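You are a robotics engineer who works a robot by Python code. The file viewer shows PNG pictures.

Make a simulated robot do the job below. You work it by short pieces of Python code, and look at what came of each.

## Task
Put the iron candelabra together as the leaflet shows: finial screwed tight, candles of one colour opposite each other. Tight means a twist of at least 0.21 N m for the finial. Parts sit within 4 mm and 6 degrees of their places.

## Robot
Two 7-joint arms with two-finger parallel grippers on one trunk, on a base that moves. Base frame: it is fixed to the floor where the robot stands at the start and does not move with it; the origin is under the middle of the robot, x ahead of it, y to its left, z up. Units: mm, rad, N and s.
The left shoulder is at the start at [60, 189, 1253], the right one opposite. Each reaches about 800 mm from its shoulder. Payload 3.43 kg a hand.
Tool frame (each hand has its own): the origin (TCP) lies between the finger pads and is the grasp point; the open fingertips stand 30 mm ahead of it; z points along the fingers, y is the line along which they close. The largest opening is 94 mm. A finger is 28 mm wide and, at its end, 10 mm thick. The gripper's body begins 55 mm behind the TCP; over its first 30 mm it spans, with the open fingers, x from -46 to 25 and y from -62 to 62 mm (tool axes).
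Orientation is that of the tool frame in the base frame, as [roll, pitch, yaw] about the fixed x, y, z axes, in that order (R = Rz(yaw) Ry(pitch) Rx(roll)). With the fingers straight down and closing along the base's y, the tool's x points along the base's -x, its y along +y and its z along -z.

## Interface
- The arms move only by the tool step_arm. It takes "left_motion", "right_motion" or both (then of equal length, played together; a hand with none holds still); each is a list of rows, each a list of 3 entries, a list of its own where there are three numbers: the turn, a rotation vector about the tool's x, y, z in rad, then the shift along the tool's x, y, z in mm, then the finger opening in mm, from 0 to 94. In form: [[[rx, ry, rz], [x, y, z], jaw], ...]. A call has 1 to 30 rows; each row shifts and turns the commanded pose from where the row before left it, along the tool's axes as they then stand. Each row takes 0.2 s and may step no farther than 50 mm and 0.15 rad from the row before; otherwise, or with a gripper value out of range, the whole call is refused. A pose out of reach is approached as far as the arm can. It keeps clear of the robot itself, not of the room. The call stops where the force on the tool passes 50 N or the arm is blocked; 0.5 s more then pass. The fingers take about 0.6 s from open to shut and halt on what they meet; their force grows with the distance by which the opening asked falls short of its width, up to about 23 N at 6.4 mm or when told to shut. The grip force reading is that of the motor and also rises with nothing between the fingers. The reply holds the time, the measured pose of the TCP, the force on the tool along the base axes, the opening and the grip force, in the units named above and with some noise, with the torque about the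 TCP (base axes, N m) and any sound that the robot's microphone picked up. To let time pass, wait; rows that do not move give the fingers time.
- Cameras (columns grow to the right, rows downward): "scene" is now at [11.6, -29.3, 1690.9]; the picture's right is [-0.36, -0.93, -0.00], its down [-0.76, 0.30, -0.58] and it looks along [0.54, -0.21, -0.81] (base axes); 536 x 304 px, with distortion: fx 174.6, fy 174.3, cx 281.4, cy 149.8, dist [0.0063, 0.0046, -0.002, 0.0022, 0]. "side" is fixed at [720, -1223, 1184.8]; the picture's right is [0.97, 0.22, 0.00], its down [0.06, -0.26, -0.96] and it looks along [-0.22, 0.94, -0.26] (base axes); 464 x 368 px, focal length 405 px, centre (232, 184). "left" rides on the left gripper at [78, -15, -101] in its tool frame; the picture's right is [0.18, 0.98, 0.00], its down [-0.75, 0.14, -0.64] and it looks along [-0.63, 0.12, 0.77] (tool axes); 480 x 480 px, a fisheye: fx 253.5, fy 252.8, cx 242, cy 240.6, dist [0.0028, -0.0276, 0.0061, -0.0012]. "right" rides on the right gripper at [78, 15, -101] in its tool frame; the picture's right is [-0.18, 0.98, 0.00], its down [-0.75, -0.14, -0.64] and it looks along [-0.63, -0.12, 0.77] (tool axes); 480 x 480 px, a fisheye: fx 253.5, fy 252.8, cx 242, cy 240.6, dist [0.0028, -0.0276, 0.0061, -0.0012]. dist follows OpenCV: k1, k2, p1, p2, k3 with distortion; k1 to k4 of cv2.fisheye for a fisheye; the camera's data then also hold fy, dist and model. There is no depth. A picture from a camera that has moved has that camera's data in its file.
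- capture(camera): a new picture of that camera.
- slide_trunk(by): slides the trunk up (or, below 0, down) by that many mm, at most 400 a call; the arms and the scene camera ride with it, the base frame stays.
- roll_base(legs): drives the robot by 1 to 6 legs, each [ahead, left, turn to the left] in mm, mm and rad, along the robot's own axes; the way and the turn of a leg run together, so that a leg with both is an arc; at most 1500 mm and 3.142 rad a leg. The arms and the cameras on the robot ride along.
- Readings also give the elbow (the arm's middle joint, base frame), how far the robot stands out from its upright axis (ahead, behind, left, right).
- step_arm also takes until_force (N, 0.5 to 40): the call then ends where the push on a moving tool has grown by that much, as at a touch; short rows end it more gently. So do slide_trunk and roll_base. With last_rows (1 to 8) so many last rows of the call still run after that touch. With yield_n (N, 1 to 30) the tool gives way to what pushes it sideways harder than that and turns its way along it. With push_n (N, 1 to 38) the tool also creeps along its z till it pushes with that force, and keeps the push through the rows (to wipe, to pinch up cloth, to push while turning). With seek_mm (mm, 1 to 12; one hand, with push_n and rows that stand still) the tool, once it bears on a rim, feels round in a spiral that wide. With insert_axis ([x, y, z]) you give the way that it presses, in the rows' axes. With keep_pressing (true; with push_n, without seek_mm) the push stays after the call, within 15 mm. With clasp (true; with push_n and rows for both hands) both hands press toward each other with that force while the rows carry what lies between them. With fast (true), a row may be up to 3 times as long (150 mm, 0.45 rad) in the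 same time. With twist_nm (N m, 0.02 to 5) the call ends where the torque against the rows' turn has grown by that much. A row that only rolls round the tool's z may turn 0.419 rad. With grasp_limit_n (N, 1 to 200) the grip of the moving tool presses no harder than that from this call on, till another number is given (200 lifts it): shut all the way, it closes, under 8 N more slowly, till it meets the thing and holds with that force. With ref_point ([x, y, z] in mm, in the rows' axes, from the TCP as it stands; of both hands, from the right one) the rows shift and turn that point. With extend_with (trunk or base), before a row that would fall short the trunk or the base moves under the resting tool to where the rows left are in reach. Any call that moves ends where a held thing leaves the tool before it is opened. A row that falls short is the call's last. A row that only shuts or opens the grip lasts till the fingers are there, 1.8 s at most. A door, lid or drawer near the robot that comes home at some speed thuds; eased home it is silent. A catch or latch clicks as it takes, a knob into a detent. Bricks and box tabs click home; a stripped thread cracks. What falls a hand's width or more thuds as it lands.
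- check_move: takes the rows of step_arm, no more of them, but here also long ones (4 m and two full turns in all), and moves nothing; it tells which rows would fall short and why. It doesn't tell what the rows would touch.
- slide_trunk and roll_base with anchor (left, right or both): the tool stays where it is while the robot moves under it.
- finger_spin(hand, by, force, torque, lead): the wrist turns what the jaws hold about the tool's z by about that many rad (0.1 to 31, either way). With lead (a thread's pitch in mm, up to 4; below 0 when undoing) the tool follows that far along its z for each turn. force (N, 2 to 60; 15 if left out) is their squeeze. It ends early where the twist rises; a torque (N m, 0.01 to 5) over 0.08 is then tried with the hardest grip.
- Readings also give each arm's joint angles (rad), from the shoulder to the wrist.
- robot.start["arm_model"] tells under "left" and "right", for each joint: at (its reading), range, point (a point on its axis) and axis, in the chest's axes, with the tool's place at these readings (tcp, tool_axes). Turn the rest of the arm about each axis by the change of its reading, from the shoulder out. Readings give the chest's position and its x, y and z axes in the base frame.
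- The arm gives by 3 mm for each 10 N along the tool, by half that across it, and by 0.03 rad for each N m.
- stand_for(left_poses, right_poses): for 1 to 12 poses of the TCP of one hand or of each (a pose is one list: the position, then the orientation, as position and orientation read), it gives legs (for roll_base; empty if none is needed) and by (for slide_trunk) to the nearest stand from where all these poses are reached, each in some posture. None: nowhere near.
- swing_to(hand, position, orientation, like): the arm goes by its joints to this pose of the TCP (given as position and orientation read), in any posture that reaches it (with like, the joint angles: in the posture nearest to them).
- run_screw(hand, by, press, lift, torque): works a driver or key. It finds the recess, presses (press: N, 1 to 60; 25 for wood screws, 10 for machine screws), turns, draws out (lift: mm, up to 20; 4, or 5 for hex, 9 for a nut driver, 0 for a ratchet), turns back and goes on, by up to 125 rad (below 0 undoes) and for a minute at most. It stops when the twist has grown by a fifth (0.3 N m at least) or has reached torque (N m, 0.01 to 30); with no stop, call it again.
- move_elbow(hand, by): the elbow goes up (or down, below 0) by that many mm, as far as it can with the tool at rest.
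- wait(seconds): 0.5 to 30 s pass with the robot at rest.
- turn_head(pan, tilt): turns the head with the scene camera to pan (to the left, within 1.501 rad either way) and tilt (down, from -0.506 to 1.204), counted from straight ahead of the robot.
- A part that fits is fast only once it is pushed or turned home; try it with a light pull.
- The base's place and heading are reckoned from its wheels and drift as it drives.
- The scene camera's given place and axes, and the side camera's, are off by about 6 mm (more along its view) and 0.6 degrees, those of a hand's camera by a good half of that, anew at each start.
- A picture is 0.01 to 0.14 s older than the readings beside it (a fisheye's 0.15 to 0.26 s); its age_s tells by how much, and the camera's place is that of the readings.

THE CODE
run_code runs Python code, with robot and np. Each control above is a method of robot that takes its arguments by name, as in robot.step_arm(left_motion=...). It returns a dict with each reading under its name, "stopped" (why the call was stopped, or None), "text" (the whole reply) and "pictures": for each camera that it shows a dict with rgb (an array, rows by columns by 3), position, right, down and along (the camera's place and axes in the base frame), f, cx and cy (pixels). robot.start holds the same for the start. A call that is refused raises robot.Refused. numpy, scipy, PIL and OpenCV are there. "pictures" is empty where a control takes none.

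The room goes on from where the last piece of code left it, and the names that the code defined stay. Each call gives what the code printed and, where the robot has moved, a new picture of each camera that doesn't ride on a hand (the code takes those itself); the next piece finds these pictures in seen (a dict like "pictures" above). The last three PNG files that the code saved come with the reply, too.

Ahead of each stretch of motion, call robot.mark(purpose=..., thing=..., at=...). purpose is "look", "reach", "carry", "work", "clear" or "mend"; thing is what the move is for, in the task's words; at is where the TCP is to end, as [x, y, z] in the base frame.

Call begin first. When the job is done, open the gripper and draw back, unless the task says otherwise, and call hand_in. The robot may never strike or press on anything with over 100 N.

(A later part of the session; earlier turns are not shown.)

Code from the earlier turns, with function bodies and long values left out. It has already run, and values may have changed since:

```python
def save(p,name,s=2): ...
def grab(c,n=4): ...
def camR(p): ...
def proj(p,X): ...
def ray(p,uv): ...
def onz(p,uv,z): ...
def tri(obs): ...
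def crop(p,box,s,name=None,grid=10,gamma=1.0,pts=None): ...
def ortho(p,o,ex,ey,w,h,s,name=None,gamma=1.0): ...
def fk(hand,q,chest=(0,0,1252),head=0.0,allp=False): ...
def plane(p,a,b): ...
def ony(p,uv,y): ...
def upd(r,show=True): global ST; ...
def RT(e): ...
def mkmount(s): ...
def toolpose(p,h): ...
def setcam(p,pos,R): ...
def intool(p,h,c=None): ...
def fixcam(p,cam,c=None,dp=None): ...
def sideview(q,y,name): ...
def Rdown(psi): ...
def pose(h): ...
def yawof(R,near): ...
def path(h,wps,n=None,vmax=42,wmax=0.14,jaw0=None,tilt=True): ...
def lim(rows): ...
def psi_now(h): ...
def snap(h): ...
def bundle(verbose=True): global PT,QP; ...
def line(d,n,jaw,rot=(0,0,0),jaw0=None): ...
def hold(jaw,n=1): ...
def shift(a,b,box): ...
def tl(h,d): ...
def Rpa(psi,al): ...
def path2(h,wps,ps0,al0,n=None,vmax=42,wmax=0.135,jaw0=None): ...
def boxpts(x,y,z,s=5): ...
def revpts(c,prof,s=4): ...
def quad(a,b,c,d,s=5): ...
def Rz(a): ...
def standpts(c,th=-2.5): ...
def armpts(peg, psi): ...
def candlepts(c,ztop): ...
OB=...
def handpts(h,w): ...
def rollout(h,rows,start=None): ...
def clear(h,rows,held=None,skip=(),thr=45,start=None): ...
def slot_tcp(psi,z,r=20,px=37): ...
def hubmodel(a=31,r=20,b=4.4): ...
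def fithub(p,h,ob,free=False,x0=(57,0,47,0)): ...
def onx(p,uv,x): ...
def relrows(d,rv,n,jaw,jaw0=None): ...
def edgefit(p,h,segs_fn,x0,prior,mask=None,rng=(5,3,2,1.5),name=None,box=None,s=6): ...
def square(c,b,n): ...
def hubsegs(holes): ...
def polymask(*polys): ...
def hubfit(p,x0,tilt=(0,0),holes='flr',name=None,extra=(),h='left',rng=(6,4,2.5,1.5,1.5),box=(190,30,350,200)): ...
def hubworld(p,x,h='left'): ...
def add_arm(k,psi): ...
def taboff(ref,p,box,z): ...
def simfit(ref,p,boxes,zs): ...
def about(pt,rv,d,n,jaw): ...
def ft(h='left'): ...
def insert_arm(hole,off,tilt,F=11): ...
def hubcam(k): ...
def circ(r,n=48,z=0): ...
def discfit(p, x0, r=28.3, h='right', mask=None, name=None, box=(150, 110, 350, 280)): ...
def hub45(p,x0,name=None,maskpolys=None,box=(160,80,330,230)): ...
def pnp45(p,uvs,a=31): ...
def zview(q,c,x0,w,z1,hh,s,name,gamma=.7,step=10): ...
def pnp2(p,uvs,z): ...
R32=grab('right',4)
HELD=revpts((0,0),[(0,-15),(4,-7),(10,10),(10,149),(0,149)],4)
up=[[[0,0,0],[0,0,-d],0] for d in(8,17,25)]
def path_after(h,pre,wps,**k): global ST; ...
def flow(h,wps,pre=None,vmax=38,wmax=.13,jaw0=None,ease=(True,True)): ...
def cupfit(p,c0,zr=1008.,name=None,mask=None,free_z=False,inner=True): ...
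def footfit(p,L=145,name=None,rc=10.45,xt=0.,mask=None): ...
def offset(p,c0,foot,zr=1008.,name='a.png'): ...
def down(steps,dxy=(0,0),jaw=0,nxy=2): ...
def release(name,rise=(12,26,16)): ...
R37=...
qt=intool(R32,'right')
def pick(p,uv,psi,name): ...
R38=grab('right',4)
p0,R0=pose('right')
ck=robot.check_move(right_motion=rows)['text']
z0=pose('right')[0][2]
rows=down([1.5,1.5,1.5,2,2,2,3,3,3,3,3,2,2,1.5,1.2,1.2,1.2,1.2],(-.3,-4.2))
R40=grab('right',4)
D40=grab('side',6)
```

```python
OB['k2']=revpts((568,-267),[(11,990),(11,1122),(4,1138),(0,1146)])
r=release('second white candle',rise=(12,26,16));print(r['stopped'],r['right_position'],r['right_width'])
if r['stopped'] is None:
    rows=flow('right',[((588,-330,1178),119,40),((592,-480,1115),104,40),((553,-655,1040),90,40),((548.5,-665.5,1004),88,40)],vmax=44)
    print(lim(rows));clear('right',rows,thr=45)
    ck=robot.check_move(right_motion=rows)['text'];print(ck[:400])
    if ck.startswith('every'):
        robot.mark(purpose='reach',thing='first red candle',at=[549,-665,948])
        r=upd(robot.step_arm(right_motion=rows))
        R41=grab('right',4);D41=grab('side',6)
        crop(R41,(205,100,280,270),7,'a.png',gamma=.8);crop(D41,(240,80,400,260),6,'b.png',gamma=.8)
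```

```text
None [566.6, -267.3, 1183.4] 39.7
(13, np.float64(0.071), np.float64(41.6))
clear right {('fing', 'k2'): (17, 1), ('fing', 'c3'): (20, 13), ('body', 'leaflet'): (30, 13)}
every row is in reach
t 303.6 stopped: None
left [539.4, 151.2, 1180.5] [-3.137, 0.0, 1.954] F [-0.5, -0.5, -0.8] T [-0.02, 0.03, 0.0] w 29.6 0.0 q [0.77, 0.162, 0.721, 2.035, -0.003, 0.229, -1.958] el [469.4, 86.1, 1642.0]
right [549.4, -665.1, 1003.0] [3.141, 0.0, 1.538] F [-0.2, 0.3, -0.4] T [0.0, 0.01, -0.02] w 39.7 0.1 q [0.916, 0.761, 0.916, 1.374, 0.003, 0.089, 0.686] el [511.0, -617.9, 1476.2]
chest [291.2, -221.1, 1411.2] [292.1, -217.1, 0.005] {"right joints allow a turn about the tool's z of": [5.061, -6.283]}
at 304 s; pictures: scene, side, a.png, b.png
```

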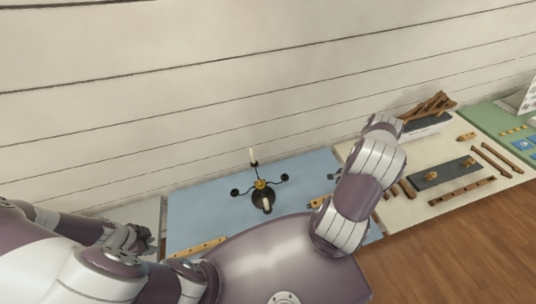

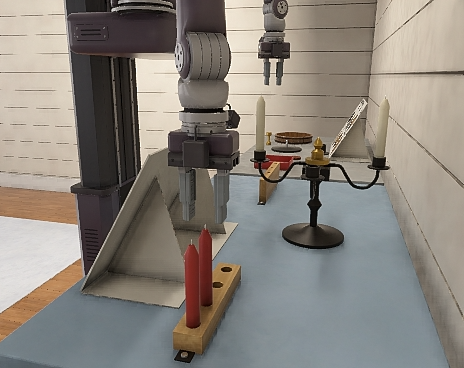

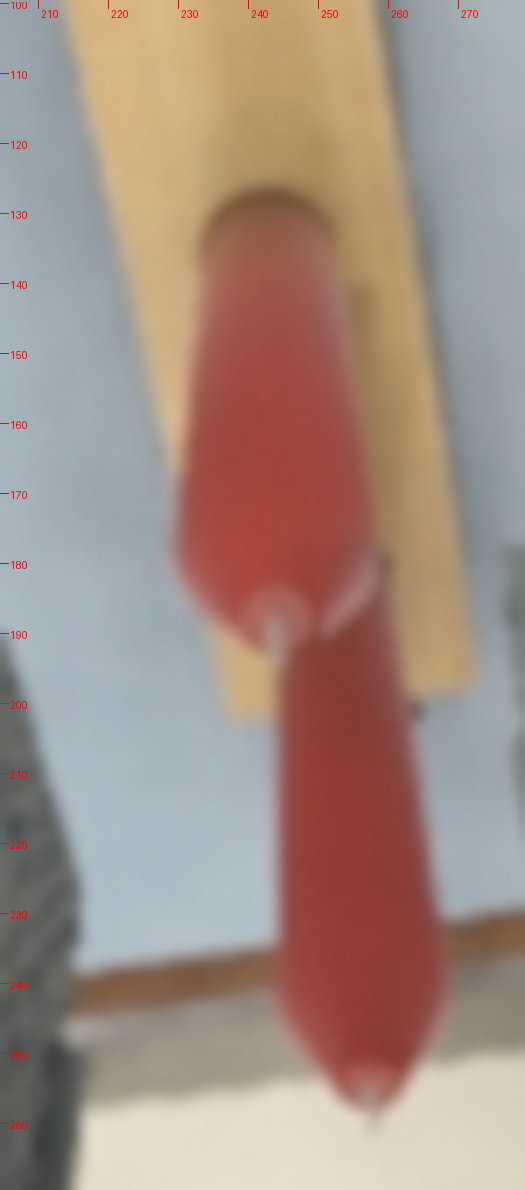

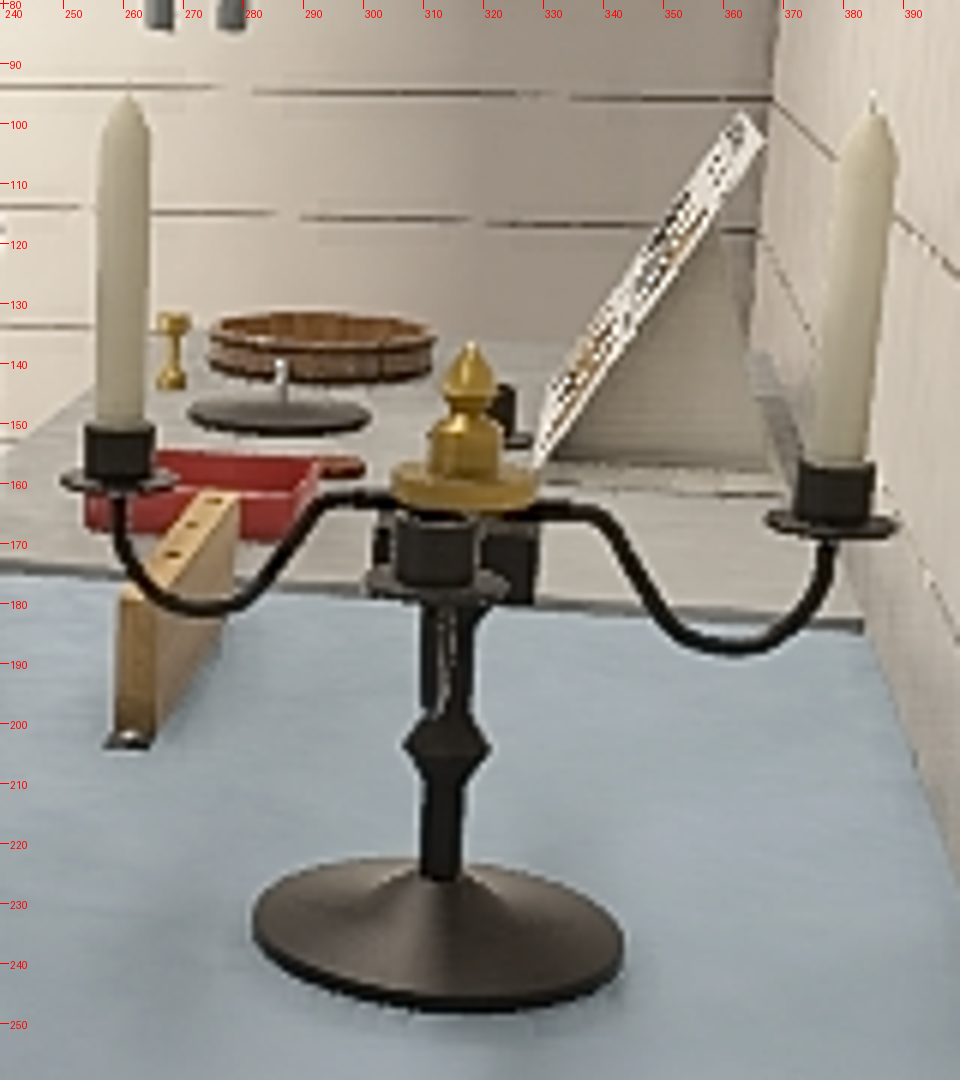

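```python
print('c4',onz(fixcam(R41,'right'),(257.7,254.2),955.2))
r=pick(R41,(244.2,187.7),88,'first red candle')
R42=grab('right',4)
crop(R42,(190,110,300,290),6,'a.png',gamma=.9)
p0,R0=pose('right')
rows=flow('right',[((p0[0]+3,p0[1]+8,1025),89,0),((590,-580,1115),103,0),((648,-430,1195),124,0),((682,-272,1220),142,0),((702,-178,1204),153,0),((705.6,-137.8,1161.5),160,0)],pre=up,vmax=42)
print(lim(rows));clear('right',rows,held=HELD,skip=('c3',),thr=55)
ck=robot.check_move(right_motion=rows)['text'];print(ck[:400])
for i,(p,R,j) in enumerate(rollout('right',rows)): print(i+1,p.round(1))
```

```text
c4 [ 547.91774079 -724.07970974  955.2       ]
candle [ 549.8 -664.5  954.6] tool [ 0.63 -0.15 48.8 ]
t 305.5 stopped: None
left [539.4, 151.2, 1180.5] [-3.137, 0.0, 1.954] F [0.8, -0.2, -1.0] T [-0.01, -0.04, -0.03] w 29.6 0.1 q [0.77, 0.162, 0.721, 2.035, -0.003, 0.229, -1.958] el [469.4, 86.1, 1642.0]
right [550.0, -666.8, 948.9] [3.14, -0.002, 1.538] F [0.5, 0.5, 0.7] T [0.01, 0.02, 0.01] w 19.6 22.7 q [0.918, 0.963, 0.906, 1.215, 0.052, 0.058, 0.637] el [518.3, -628.2, 1421.6]
chest [291.2, -221.2, 1411.2] [292.1, -217.0, 0.005] {"right joints allow a turn about the tool's z of": [5.061, -6.283]}
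tool F [ 0.5  0.5 -0.7] T [ 0.02   0.009 -0.01 ]
(20, np.float64(0.09), np.float64(40.8))
clear right {('fing', 'c4'): (34, 2), ('body', 'leaflet'): (31, 1), ('body', 'c4'): (50, 1), ('wrist', 'leaflet'): (47, 1), ('held', 'c4'): (38, 3), ('held', 'table'): (7, 1), ('held', 'in3'): (54, 11), ('held', 'finial'): (29, 15), ('held', 'in1'): (9, 20)}
every row is in reach
1 [ 550.  -666.8  956.9]
2 [ 550.  -666.8  973.9]
3 [ 549.9 -666.9  998.9]
4 [ 555.5 -653.  1036.6]
5 [ 566.4 -630.1 1068.4]
6 [ 579.5 -603.  1095.8]
7 [ 592.9 -573.2 1120.2]
8 [ 606.5 -541.9 1142.5]
9 [ 620.3 -509.2 1162.5]
10 [ 633.5 -474.6 1179.6]
11 [ 645.7 -438.1 1192.8]
12 [ 655.8 -399.8 1202.3]
13 [ 664.2 -360.8 1210.6]
14 [ 672.1 -321.3 1216.8]
15 [ 680.  -281.4 1219.9]
16 [ 689.  -241.7 1218.2]
17 [ 697.9 -202.6 1211.2]
18 [ 703.4 -165.4 1196.5]
19 [ 705.3 -145.6 1173.5]
20 [ 705.6 -137.8 1161.5]
at 306 s; pictures: scene, side, a.png
```

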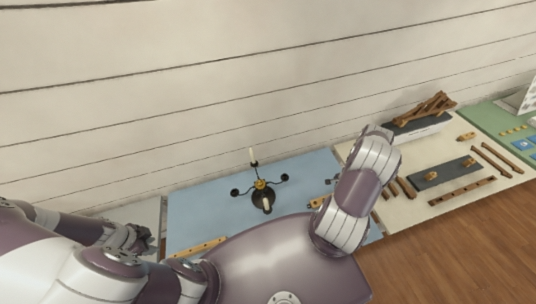

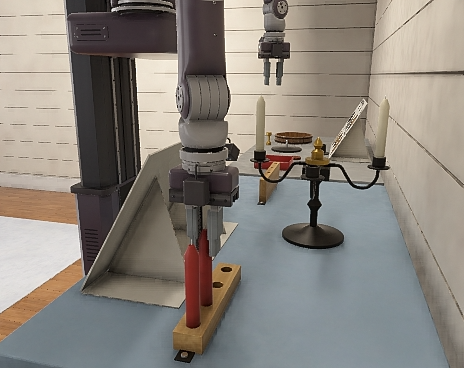

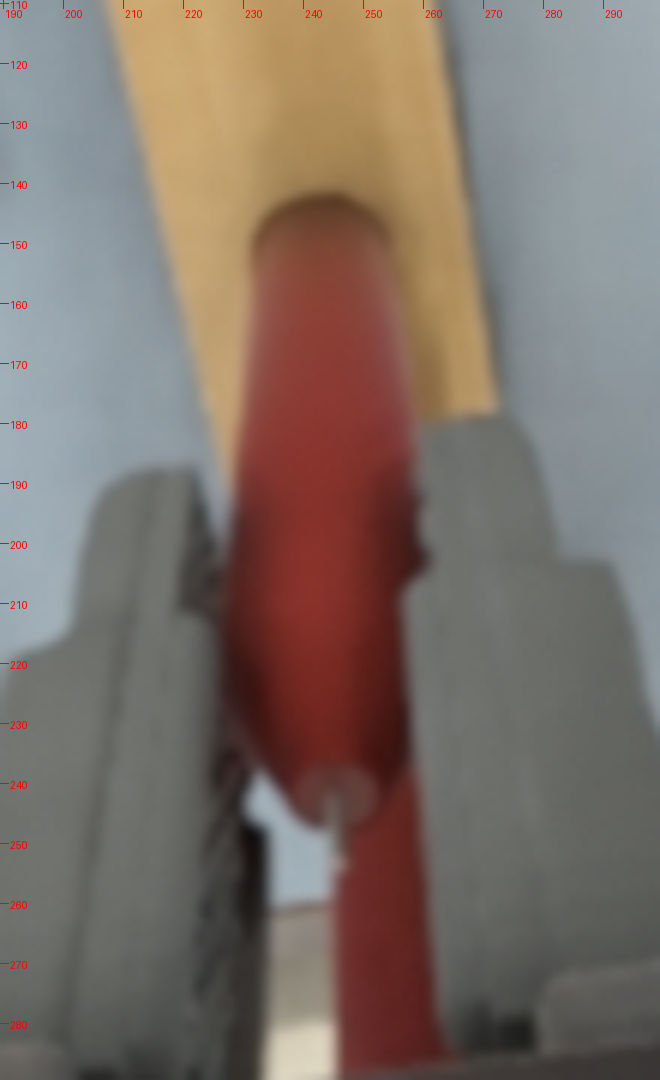

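```python
del OB['c3']
robot.mark(purpose='carry',thing='first red candle',at=[706,-138,1128])
r=upd(robot.step_arm(right_motion=rows));ft('right')
R43=grab('right',4);D43=grab('side',6)
f_=footfit(R43,L=143,name='c.png');print(f_)
offset(R43,(708.5,-137),(f_[0][0],f_[0][1],143),zr=1007.5)
zview(fixcam(D43,'side'),(709.4,-135.3),-30,60,1080,110,10,'b.png',gamma=.8)
```

```text
t 310.6 stopped: None
left [539.6, 152.8, 1181.3] [-3.137, 0.001, 1.954] F [0.5, -0.3, 0.1] T [0.01, 0.01, -0.01] w 29.6 0.0 q [0.768, 0.161, 0.721, 2.037, -0.003, 0.229, -1.958] el [473.6, 87.7, 1641.8]
right [707.5, -135.9, 1159.3] [-3.139, -0.003, 2.787] F [-0.3, 0.7, -0.7] T [0.01, 0.03, 0.02] w 19.6 23.3 q [-0.649, 0.653, 0.552, 1.292, 0.003, 0.648, 1.004] el [554.9, -256.1, 1561.4]
chest [291.8, -219.4, 1411.7] [292.1, -217.0, 0.005] {"right joints allow a turn about the tool's z of": [1.92, -4.014]}
tool F [0.5 0.6 0.7] T [ 0.001  0.032 -0.02 ]
(array([-0.19902594, -0.18409115, -0.53769556,  9.90121484]), np.int64(68), np.float64(0.2380641915838701))
cup [ 710.25 -137.93 1007.5 ] 44 0.27 foot [ 707.63 -136.51 1018.1 ] need base [  2.62  -1.42 -10.6 ] tool [-3.   -0.41 10.59] tilt [-0.24  0.02]
at 311 s; pictures: scene, side, c.png, a.png, b.png
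```

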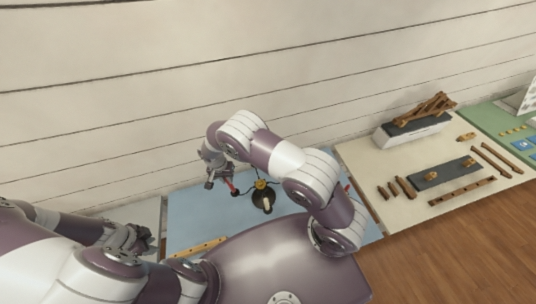

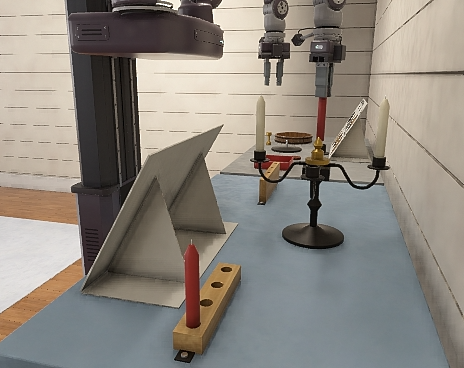

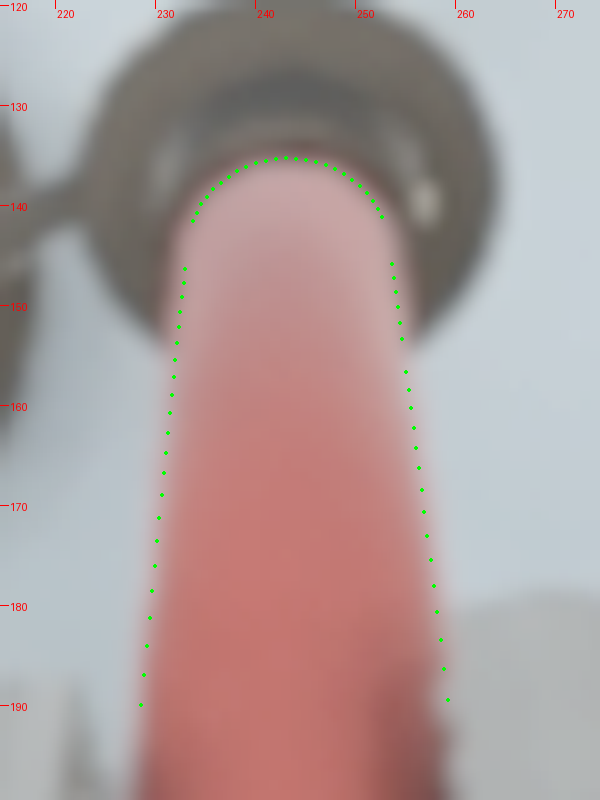

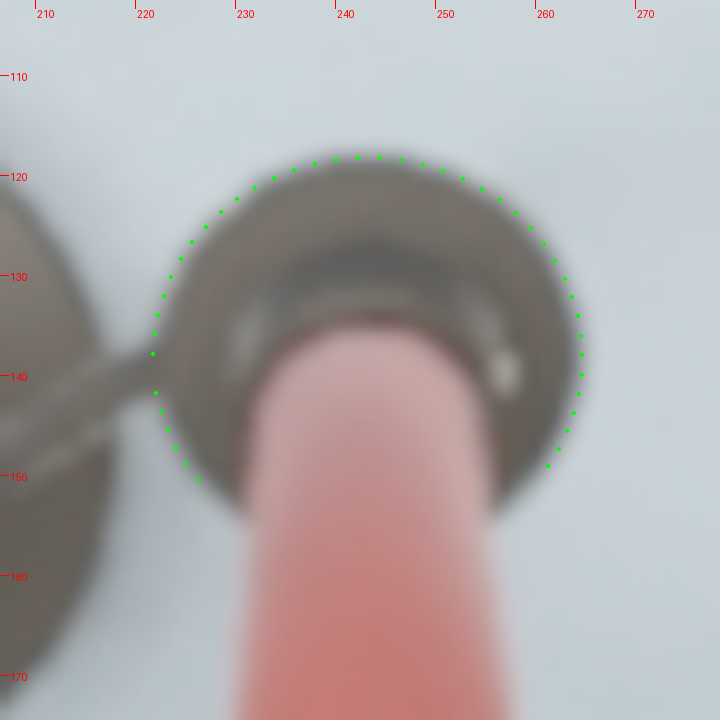

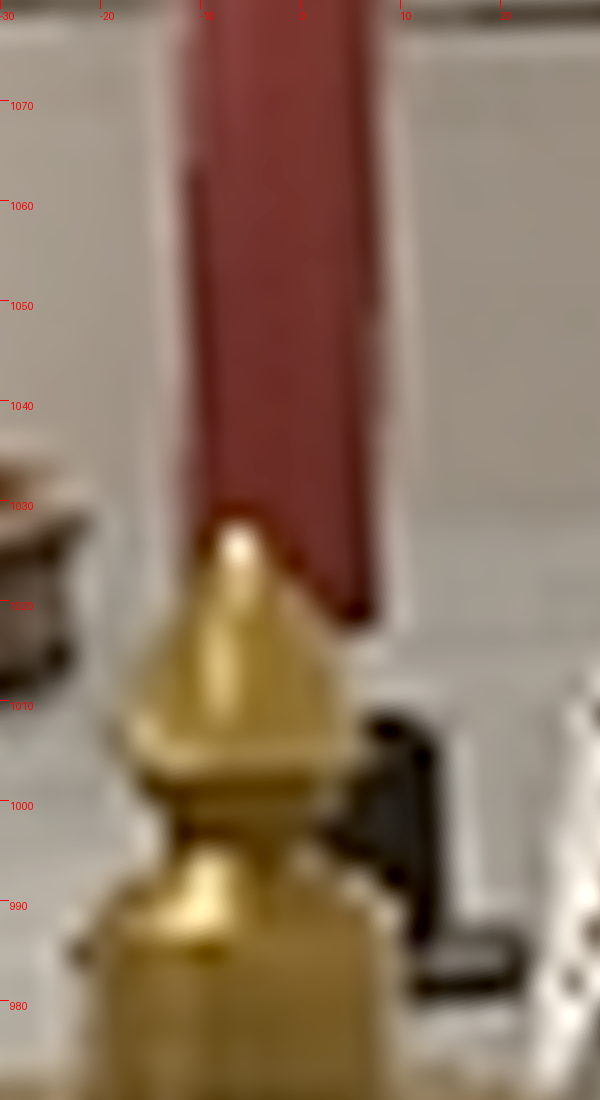

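```python
z0=pose('right')[0][2]
rows=down([2,2,2,2,2,3,3,3,3,3,2,2,1.5,1.2,1.2,1.2,1.2,1.2],(2.0,-1.2))
r=upd(robot.step_arm(right_motion=rows,until_force=4));ft('right');print('down',z0-pose('right')[0][2])
R44=grab('right',4);D44=grab('side',6)
crop(R44,(200,100,290,270),7,'a.png',gamma=.6);zview(fixcam(D44,'side'),(709.4,-135.3),-40,80,1160,190,7,'b.png',gamma=.9)
```

```text
t 314.6 stopped: stopped in row 17 (right hand): the force on the tool changed by as much as was asked; the commanded pose now lies on the row's line, as far along as the tool got
left [539.6, 152.8, 1181.3] [-3.137, 0.001, 1.954] F [0.4, 0.0, 0.5] T [-0.01, 0.03, 0.03] w 29.6 0.1 q [0.768, 0.161, 0.721, 2.037, -0.005, 0.229, -1.957] el [473.6, 87.7, 1641.8]
right [709.1, -137.3, 1129.5] [-3.139, -0.005, 2.787] F [-0.1, 0.4, 0.6] T [0.1, -0.08, 0.03] w 19.6 23.0 q [-0.646, 0.731, 0.565, 1.248, 0.007, 0.599, 0.997] el [563.1, -248.4, 1538.6]
chest [291.6, -219.3, 1411.7] [292.1, -217.1, 0.005] {"right joints allow a turn about the tool's z of": [1.92, -4.014], 'stopped in row 17 (right hand)': "the force on the tool changed by as much as was asked; the commanded pose now lies on the row's line, as far along as the tool got"}
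tool F [ 0.2  0.3 -0.6] T [-0.121 -0.04  -0.031]
down 29.799999999999955
at 315 s; pictures: scene, side, a.png, b.png
```

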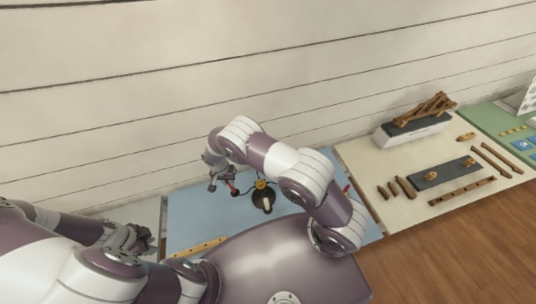

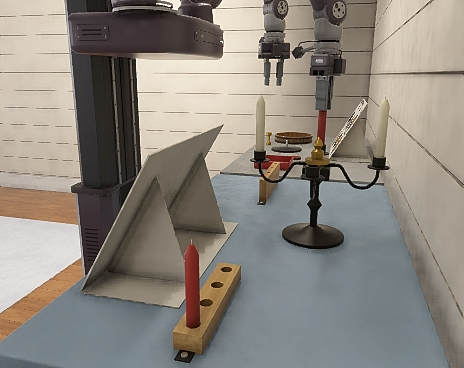

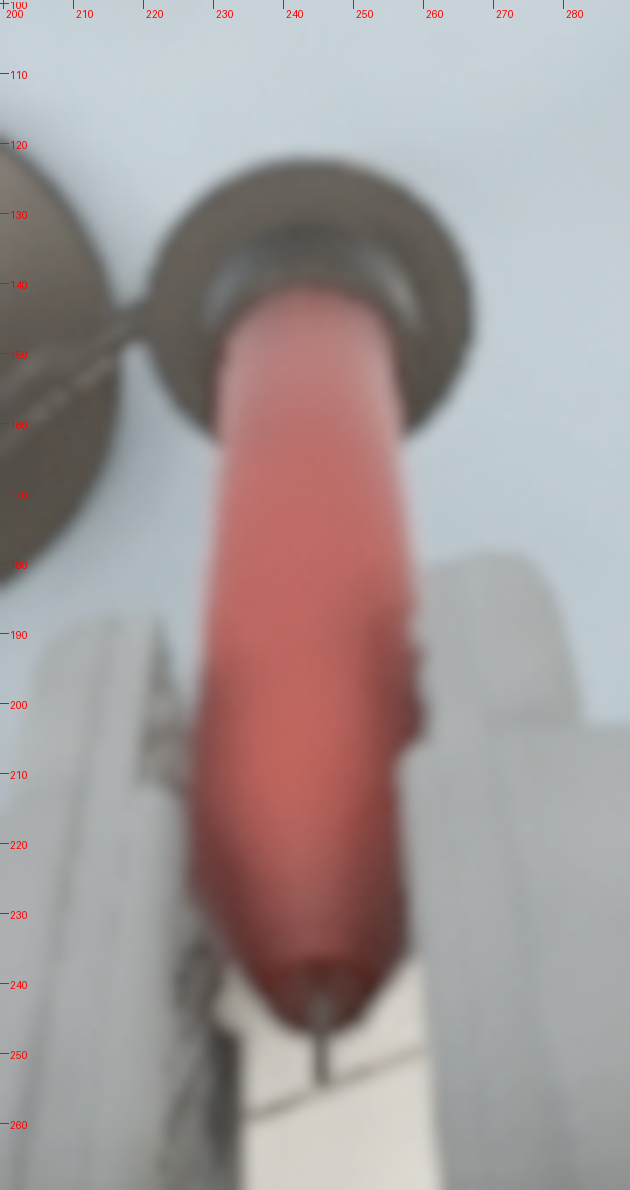

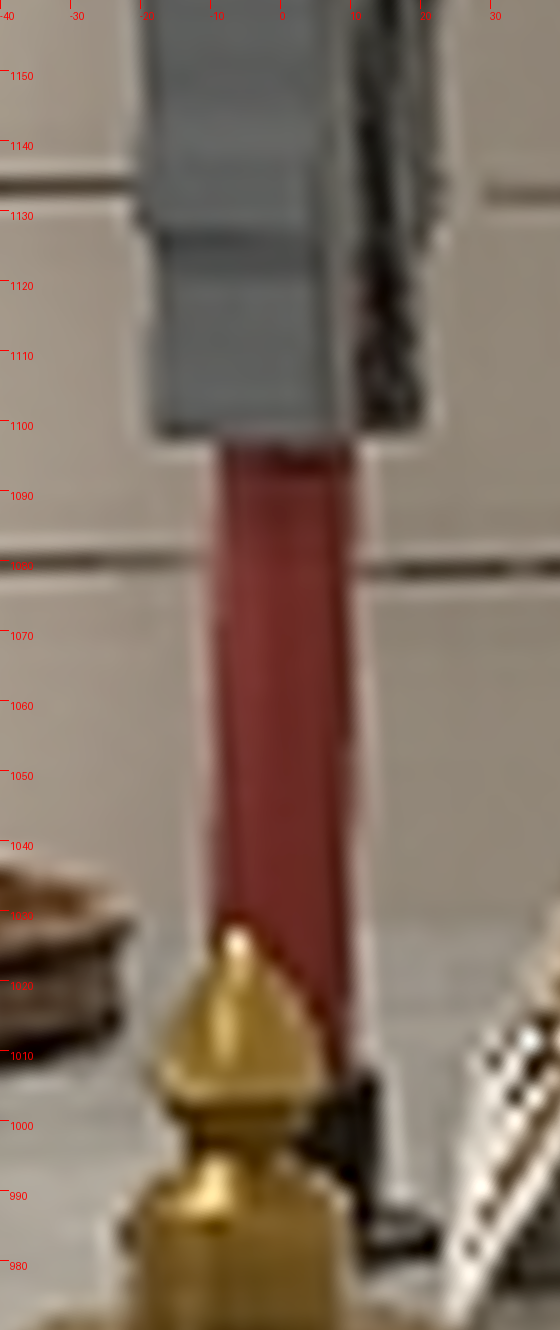

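```python
OB['k3']=revpts((709.5,-137),[(11,990),(11,1122),(4,1138),(0,1146)])
r=release('first red candle',rise=(12,26,16));print(r['stopped'],r['right_position'],r['right_width'])
if r['stopped'] is None:
    rows=flow('right',[((696,-200,1182),153,40),((660,-360,1160),133,40),((604,-560,1100),107,40),((553,-712,1040),90,40),((547.5,-724.5,1004),88,40)],vmax=46)
    print(lim(rows));clear('right',rows,thr=55)
    ck=robot.check_move(right_motion=rows)['text'];print(ck[:400])
    if ck.startswith('every'):
        robot.mark(purpose='reach',thing='second red candle',at=[548,-724,948])
        r=upd(robot.step_arm(right_motion=rows))
        R45=grab('right',4);D45=grab('side',6)
        crop(R45,(205,100,280,270),7,'a.png',gamma=.8);crop(D45,(240,80,400,260),6,'b.png',gamma=.8)
```

```text
None [708.9, -137.1, 1182.0] 39.8
(17, np.float64(0.094), np.float64(43.3))
clear right {('fing', 'k3'): (8, 1), ('fing', 'c4'): (21, 17)}
every row is in reach
t 321.0 stopped: None
left [538.9, 151.8, 1181.6] [-3.137, 0.0, 1.954] F [-0.5, -0.7, 0.4] T [0.01, 0.0, 0.03] w 29.6 0.0 q [0.77, 0.162, 0.721, 2.035, -0.003, 0.229, -1.958] el [468.9, 88.1, 1640.7]
right [551.7, -724.4, 1004.2] [3.138, 0.001, 1.544] F [-0.7, -0.5, 1.1] T [-0.05, 0.0, -0.02] w 39.8 0.0 q [1.012, 0.878, 0.768, 1.278, 0.014, 0.213, 0.576] el [500.1, -646.7, 1467.6]
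chest [291.9, -222.2, 1410.9] [292.1, -217.1, 0.005] {"right joints allow a turn about the tool's z of": [2.443, -3.491]}
at 321 s; pictures: scene, side, a.png, b.png
```

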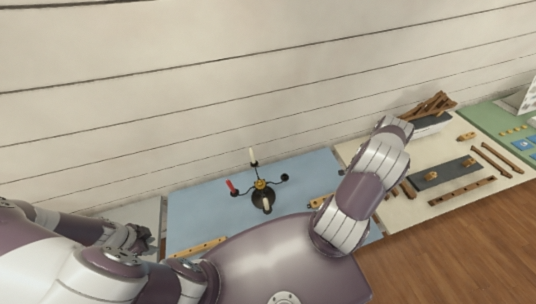

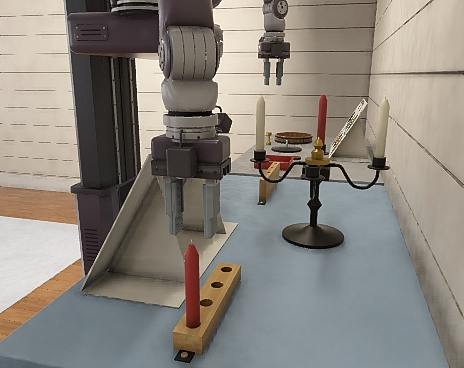

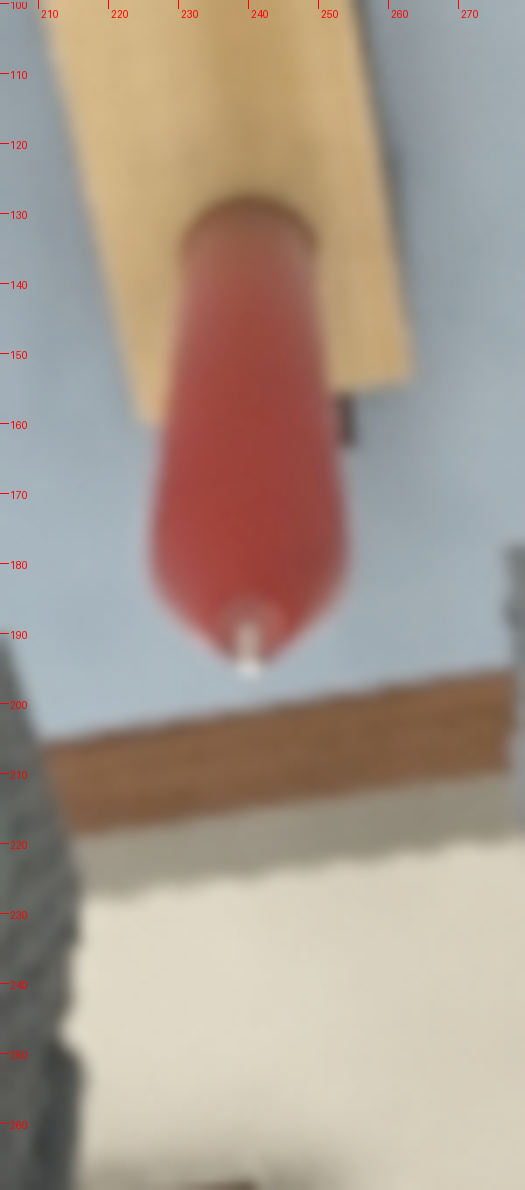

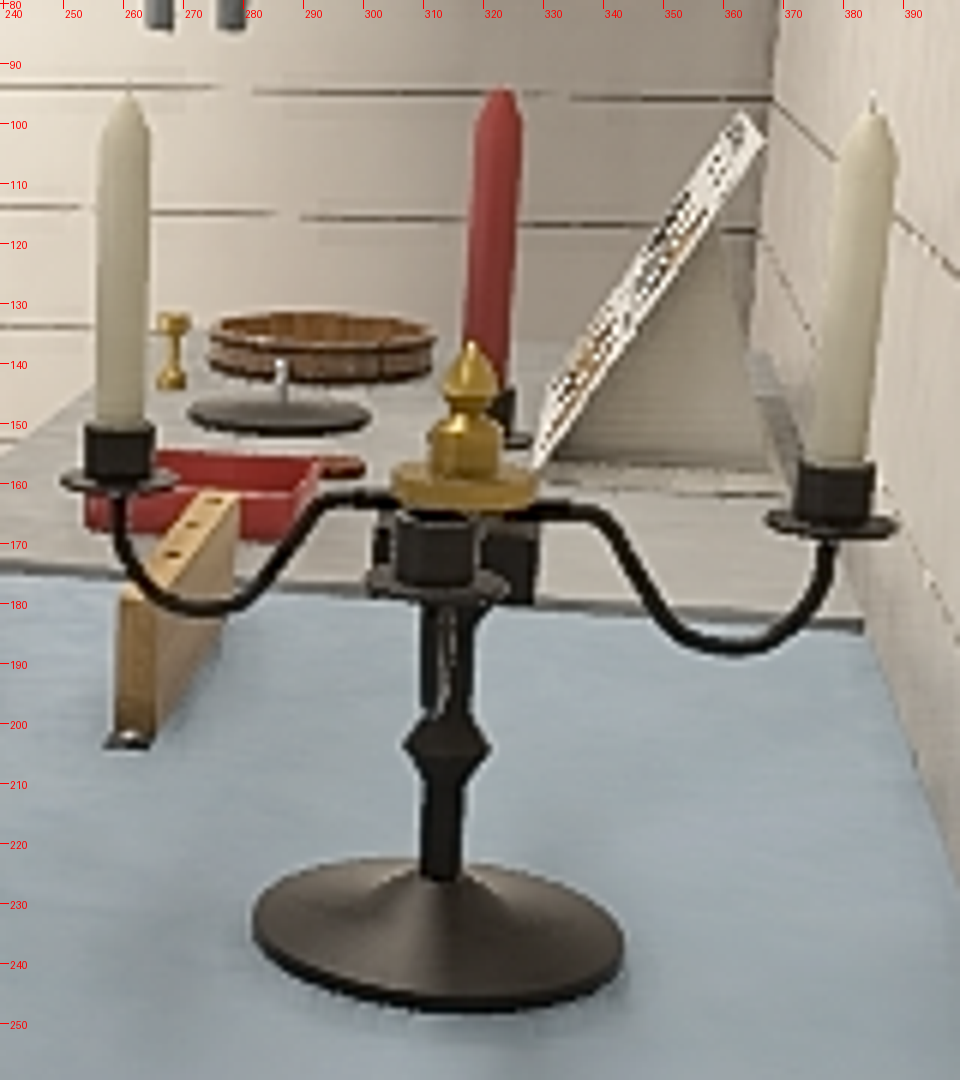

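```python
r=pick(R45,(240.2,189.2),88,'second red candle')
R46=grab('right',4)
crop(R46,(190,110,300,290),6,'a.png',gamma=.9)
p0,R0=pose('right')
rows=flow('right',[((p0[0]+4,p0[1]+8,1025),89,0),((590,-635,1108),103,0),((665,-485,1168),127,0),((699.5,-409,1161.5),138,0)],pre=up,vmax=40)
print(lim(rows));clear('right',rows,held=HELD,skip=('c4',),thr=55)
ck=robot.check_move(right_motion=rows)['text'];print(ck[:400])
for i,(p,R,j) in enumerate(rollout('right',rows)): print(i+1,p.round(1))
```

```text
candle [ 547.1 -725.1  952.9] tool [-0.61 -3.05 49.99]
t 322.8 stopped: None
left [538.9, 151.8, 1181.7] [-3.137, 0.0, 1.954] F [0.2, 0.3, 0.7] T [0.0, 0.01, 0.0] w 29.6 0.0 q [0.77, 0.162, 0.721, 2.035, -0.003, 0.229, -1.958] el [468.9, 88.1, 1640.7]
right [547.7, -726.8, 946.8] [-3.14, -0.005, 1.535] F [0.4, 0.9, -0.2] T [0.07, -0.01, -0.02] w 19.8 23.2 q [1.021, 1.091, 0.733, 1.122, 0.012, 0.201, 0.579] el [501.3, -654.9, 1410.4]
chest [291.9, -222.3, 1410.9] [292.1, -217.0, 0.005] {"right joints allow a turn about the tool's z of": [2.443, -3.491]}
tool F [0.9 0.4 0.2] T [-0.008  0.07   0.02 ]
(15, np.float64(0.091), np.float64(37.8))
clear right {('held', 'table'): (5, 1), ('held', 'in3'): (9, 15)}
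every row is in reach
1 [ 547.7 -726.8  954.8]
2 [ 547.7 -726.9  971.8]
3 [ 547.8 -727.1  996.8]
4 [ 553.3 -715.3 1032.1]
5 [ 563.2 -693.6 1061.3]
6 [ 575.1 -667.2 1085.5]
7 [ 588.4 -638.4 1105.9]
8 [ 602.9 -608.6 1124. ]
9 [ 618.2 -578.4 1140.7]
10 [ 634.2 -547.2 1154.8]
11 [ 650.6 -514.7 1164.7]
12 [ 666.9 -480.9 1168. ]
13 [ 682.7 -446.6 1166.9]
14 [ 694.2 -420.9 1163.8]
15 [ 699.5 -409.  1161.5]
at 323 s; pictures: scene, side, a.png
```

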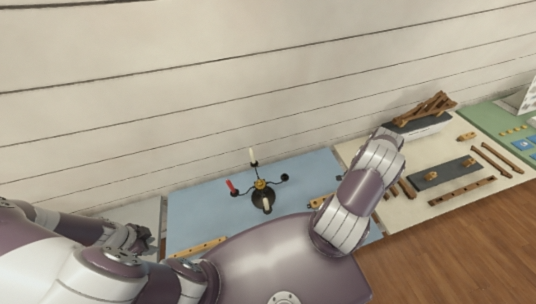

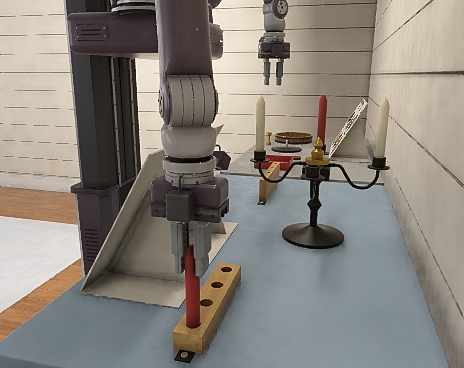

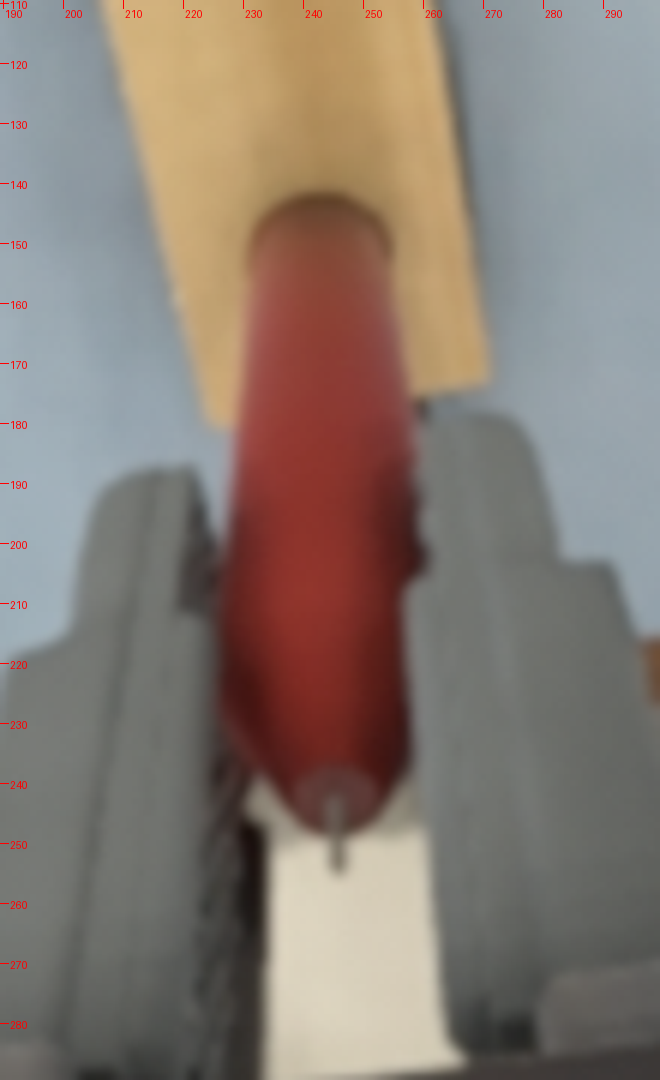

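```python
del OB['c4']
robot.mark(purpose='carry',thing='second red candle',at=[700,-409,1128])
r=upd(robot.step_arm(right_motion=rows));ft('right')
R47=grab('right',4);D47=grab('side',6)
f_=footfit(R47,L=143,name='c.png');print(f_)
offset(R47,(700.5,-409),(f_[0][0]-(10.45-f_[0][3]),f_[0][1],143),zr=1007)
zview(fixcam(D47,'side'),(701,-408.5),-30,60,1060,90,12,'b.png',gamma=.6)
```

```text
t 326.8 stopped: None
left [540.4, 152.3, 1179.6] [-3.137, 0.001, 1.954] F [-0.4, 0.4, -0.9] T [0.01, 0.0, 0.02] w 29.6 0.0 q [0.77, 0.162, 0.721, 2.035, -0.003, 0.229, -1.96] el [468.9, 88.1, 1640.7]
right [700.7, -407.0, 1161.3] [-3.141, 0.001, 2.401] F [0.5, -0.4, -0.4] T [0.01, 0.01, -0.02] w 19.8 22.8 q [-0.002, 0.36, 0.723, 1.669, -0.002, 0.391, 0.747] el [564.2, -408.4, 1602.7]
chest [291.4, -219.8, 1411.6] [292.1, -217.0, 0.005] {"right joints allow a turn about the tool's z of": [2.269, -3.665]}
tool F [-0.6  0.   0.4] T [-0.001  0.014  0.02 ]
(array([ 0.00081098, -0.78527176, -0.45760446,  9.967465  ]), np.int64(68), np.float64(0.2108649552312693))
cup [ 700.12 -411.06 1007.  ] 45 0.25 foot [ 700.51 -408.89 1018.64] need base [ -0.38  -2.17 -11.64] tool [-1.17 -1.84 11.64] tilt [-0.01 -0.13]
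at 327 s; pictures: scene, side, c.png, a.png, b.png
```

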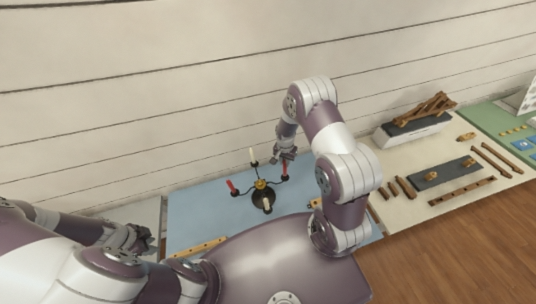

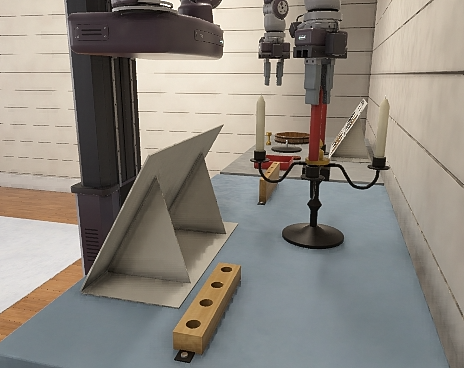

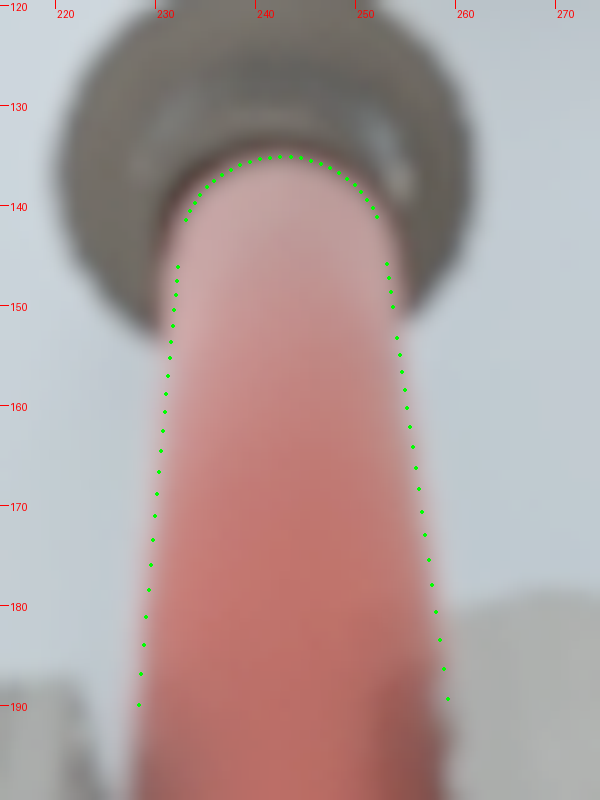

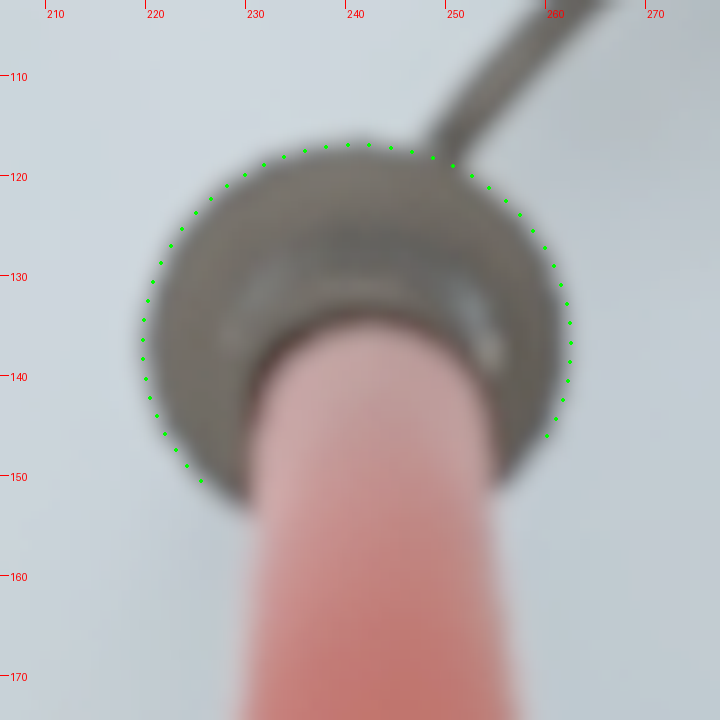

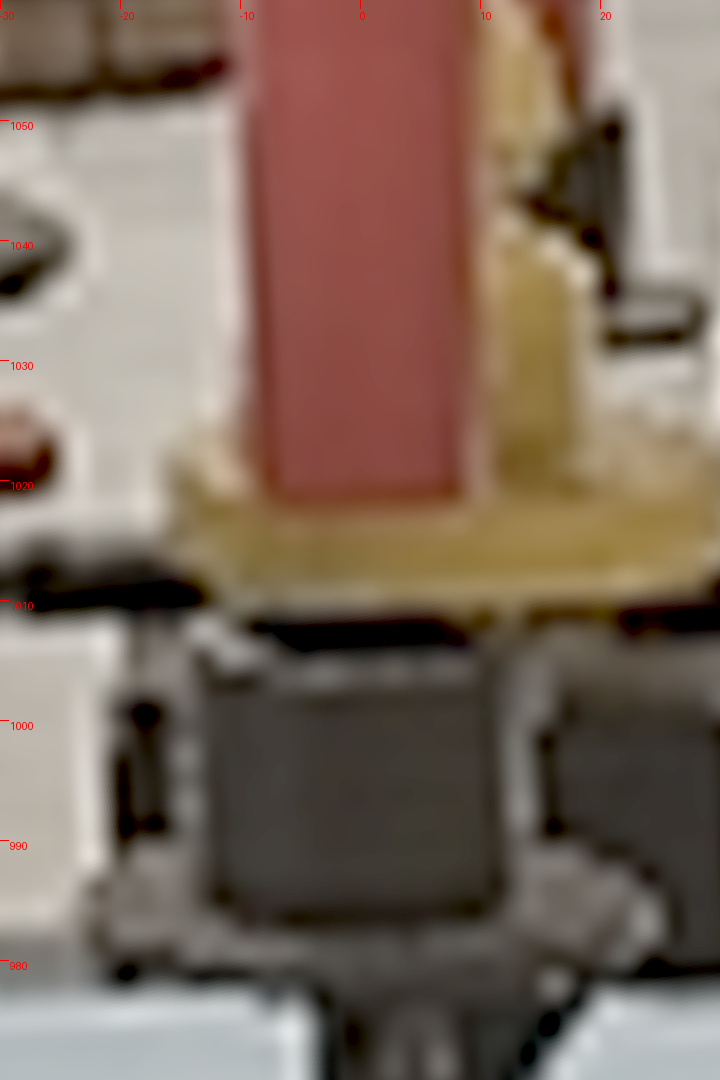

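```python
z0=pose('right')[0][2]
rows=down([2.5,3,2.5,2,2,3,3,3,3,3,2,2,1.5,1.2,1.2,1.2,1.2,1.2],(-.3,-2.1))
r=upd(robot.step_arm(right_motion=rows,until_force=4));ft('right');print('down',z0-pose('right')[0][2])
R48=grab('right',4);D48=grab('side',6)
crop(R48,(200,100,290,270),7,'a.png',gamma=.6);zview(fixcam(D48,'side'),(701,-408.5),-40,80,1160,190,7,'b.png',gamma=.8)
```

```text
t 330.9 stopped: stopped in row 18 (right hand): the force on the tool changed by as much as was asked; the commanded pose now lies on the row's line, as far along as the tool got
left [540.4, 152.1, 1179.6] [-3.137, 0.0, 1.954] F [0.3, -1.2, -0.5] T [0.03, 0.0, 0.02] w 29.6 0.1 q [0.77, 0.162, 0.721, 2.035, -0.003, 0.229, -1.958] el [468.9, 88.1, 1640.7]
right [699.7, -409.4, 1126.6] [-3.141, -0.002, 2.404] F [0.6, -0.2, 1.6] T [0.01, -0.01, 0.01] w 19.8 22.9 q [0.005, 0.452, 0.754, 1.616, 0.002, 0.319, 0.738] el [581.4, -409.6, 1577.8]
chest [291.2, -220.0, 1411.6] [292.1, -217.0, 0.005] {"right joints allow a turn about the tool's z of": [2.269, -3.665], 'stopped in row 18 (right hand)': "the force on the tool changed by as much as was asked; the commanded pose now lies on the row's line, as far along as the tool got"}
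tool F [-0.6  0.3 -1.6] T [-0.014 -0.001 -0.01 ]
down 34.700000000000045
at 331 s; pictures: scene, side, a.png, b.png
```

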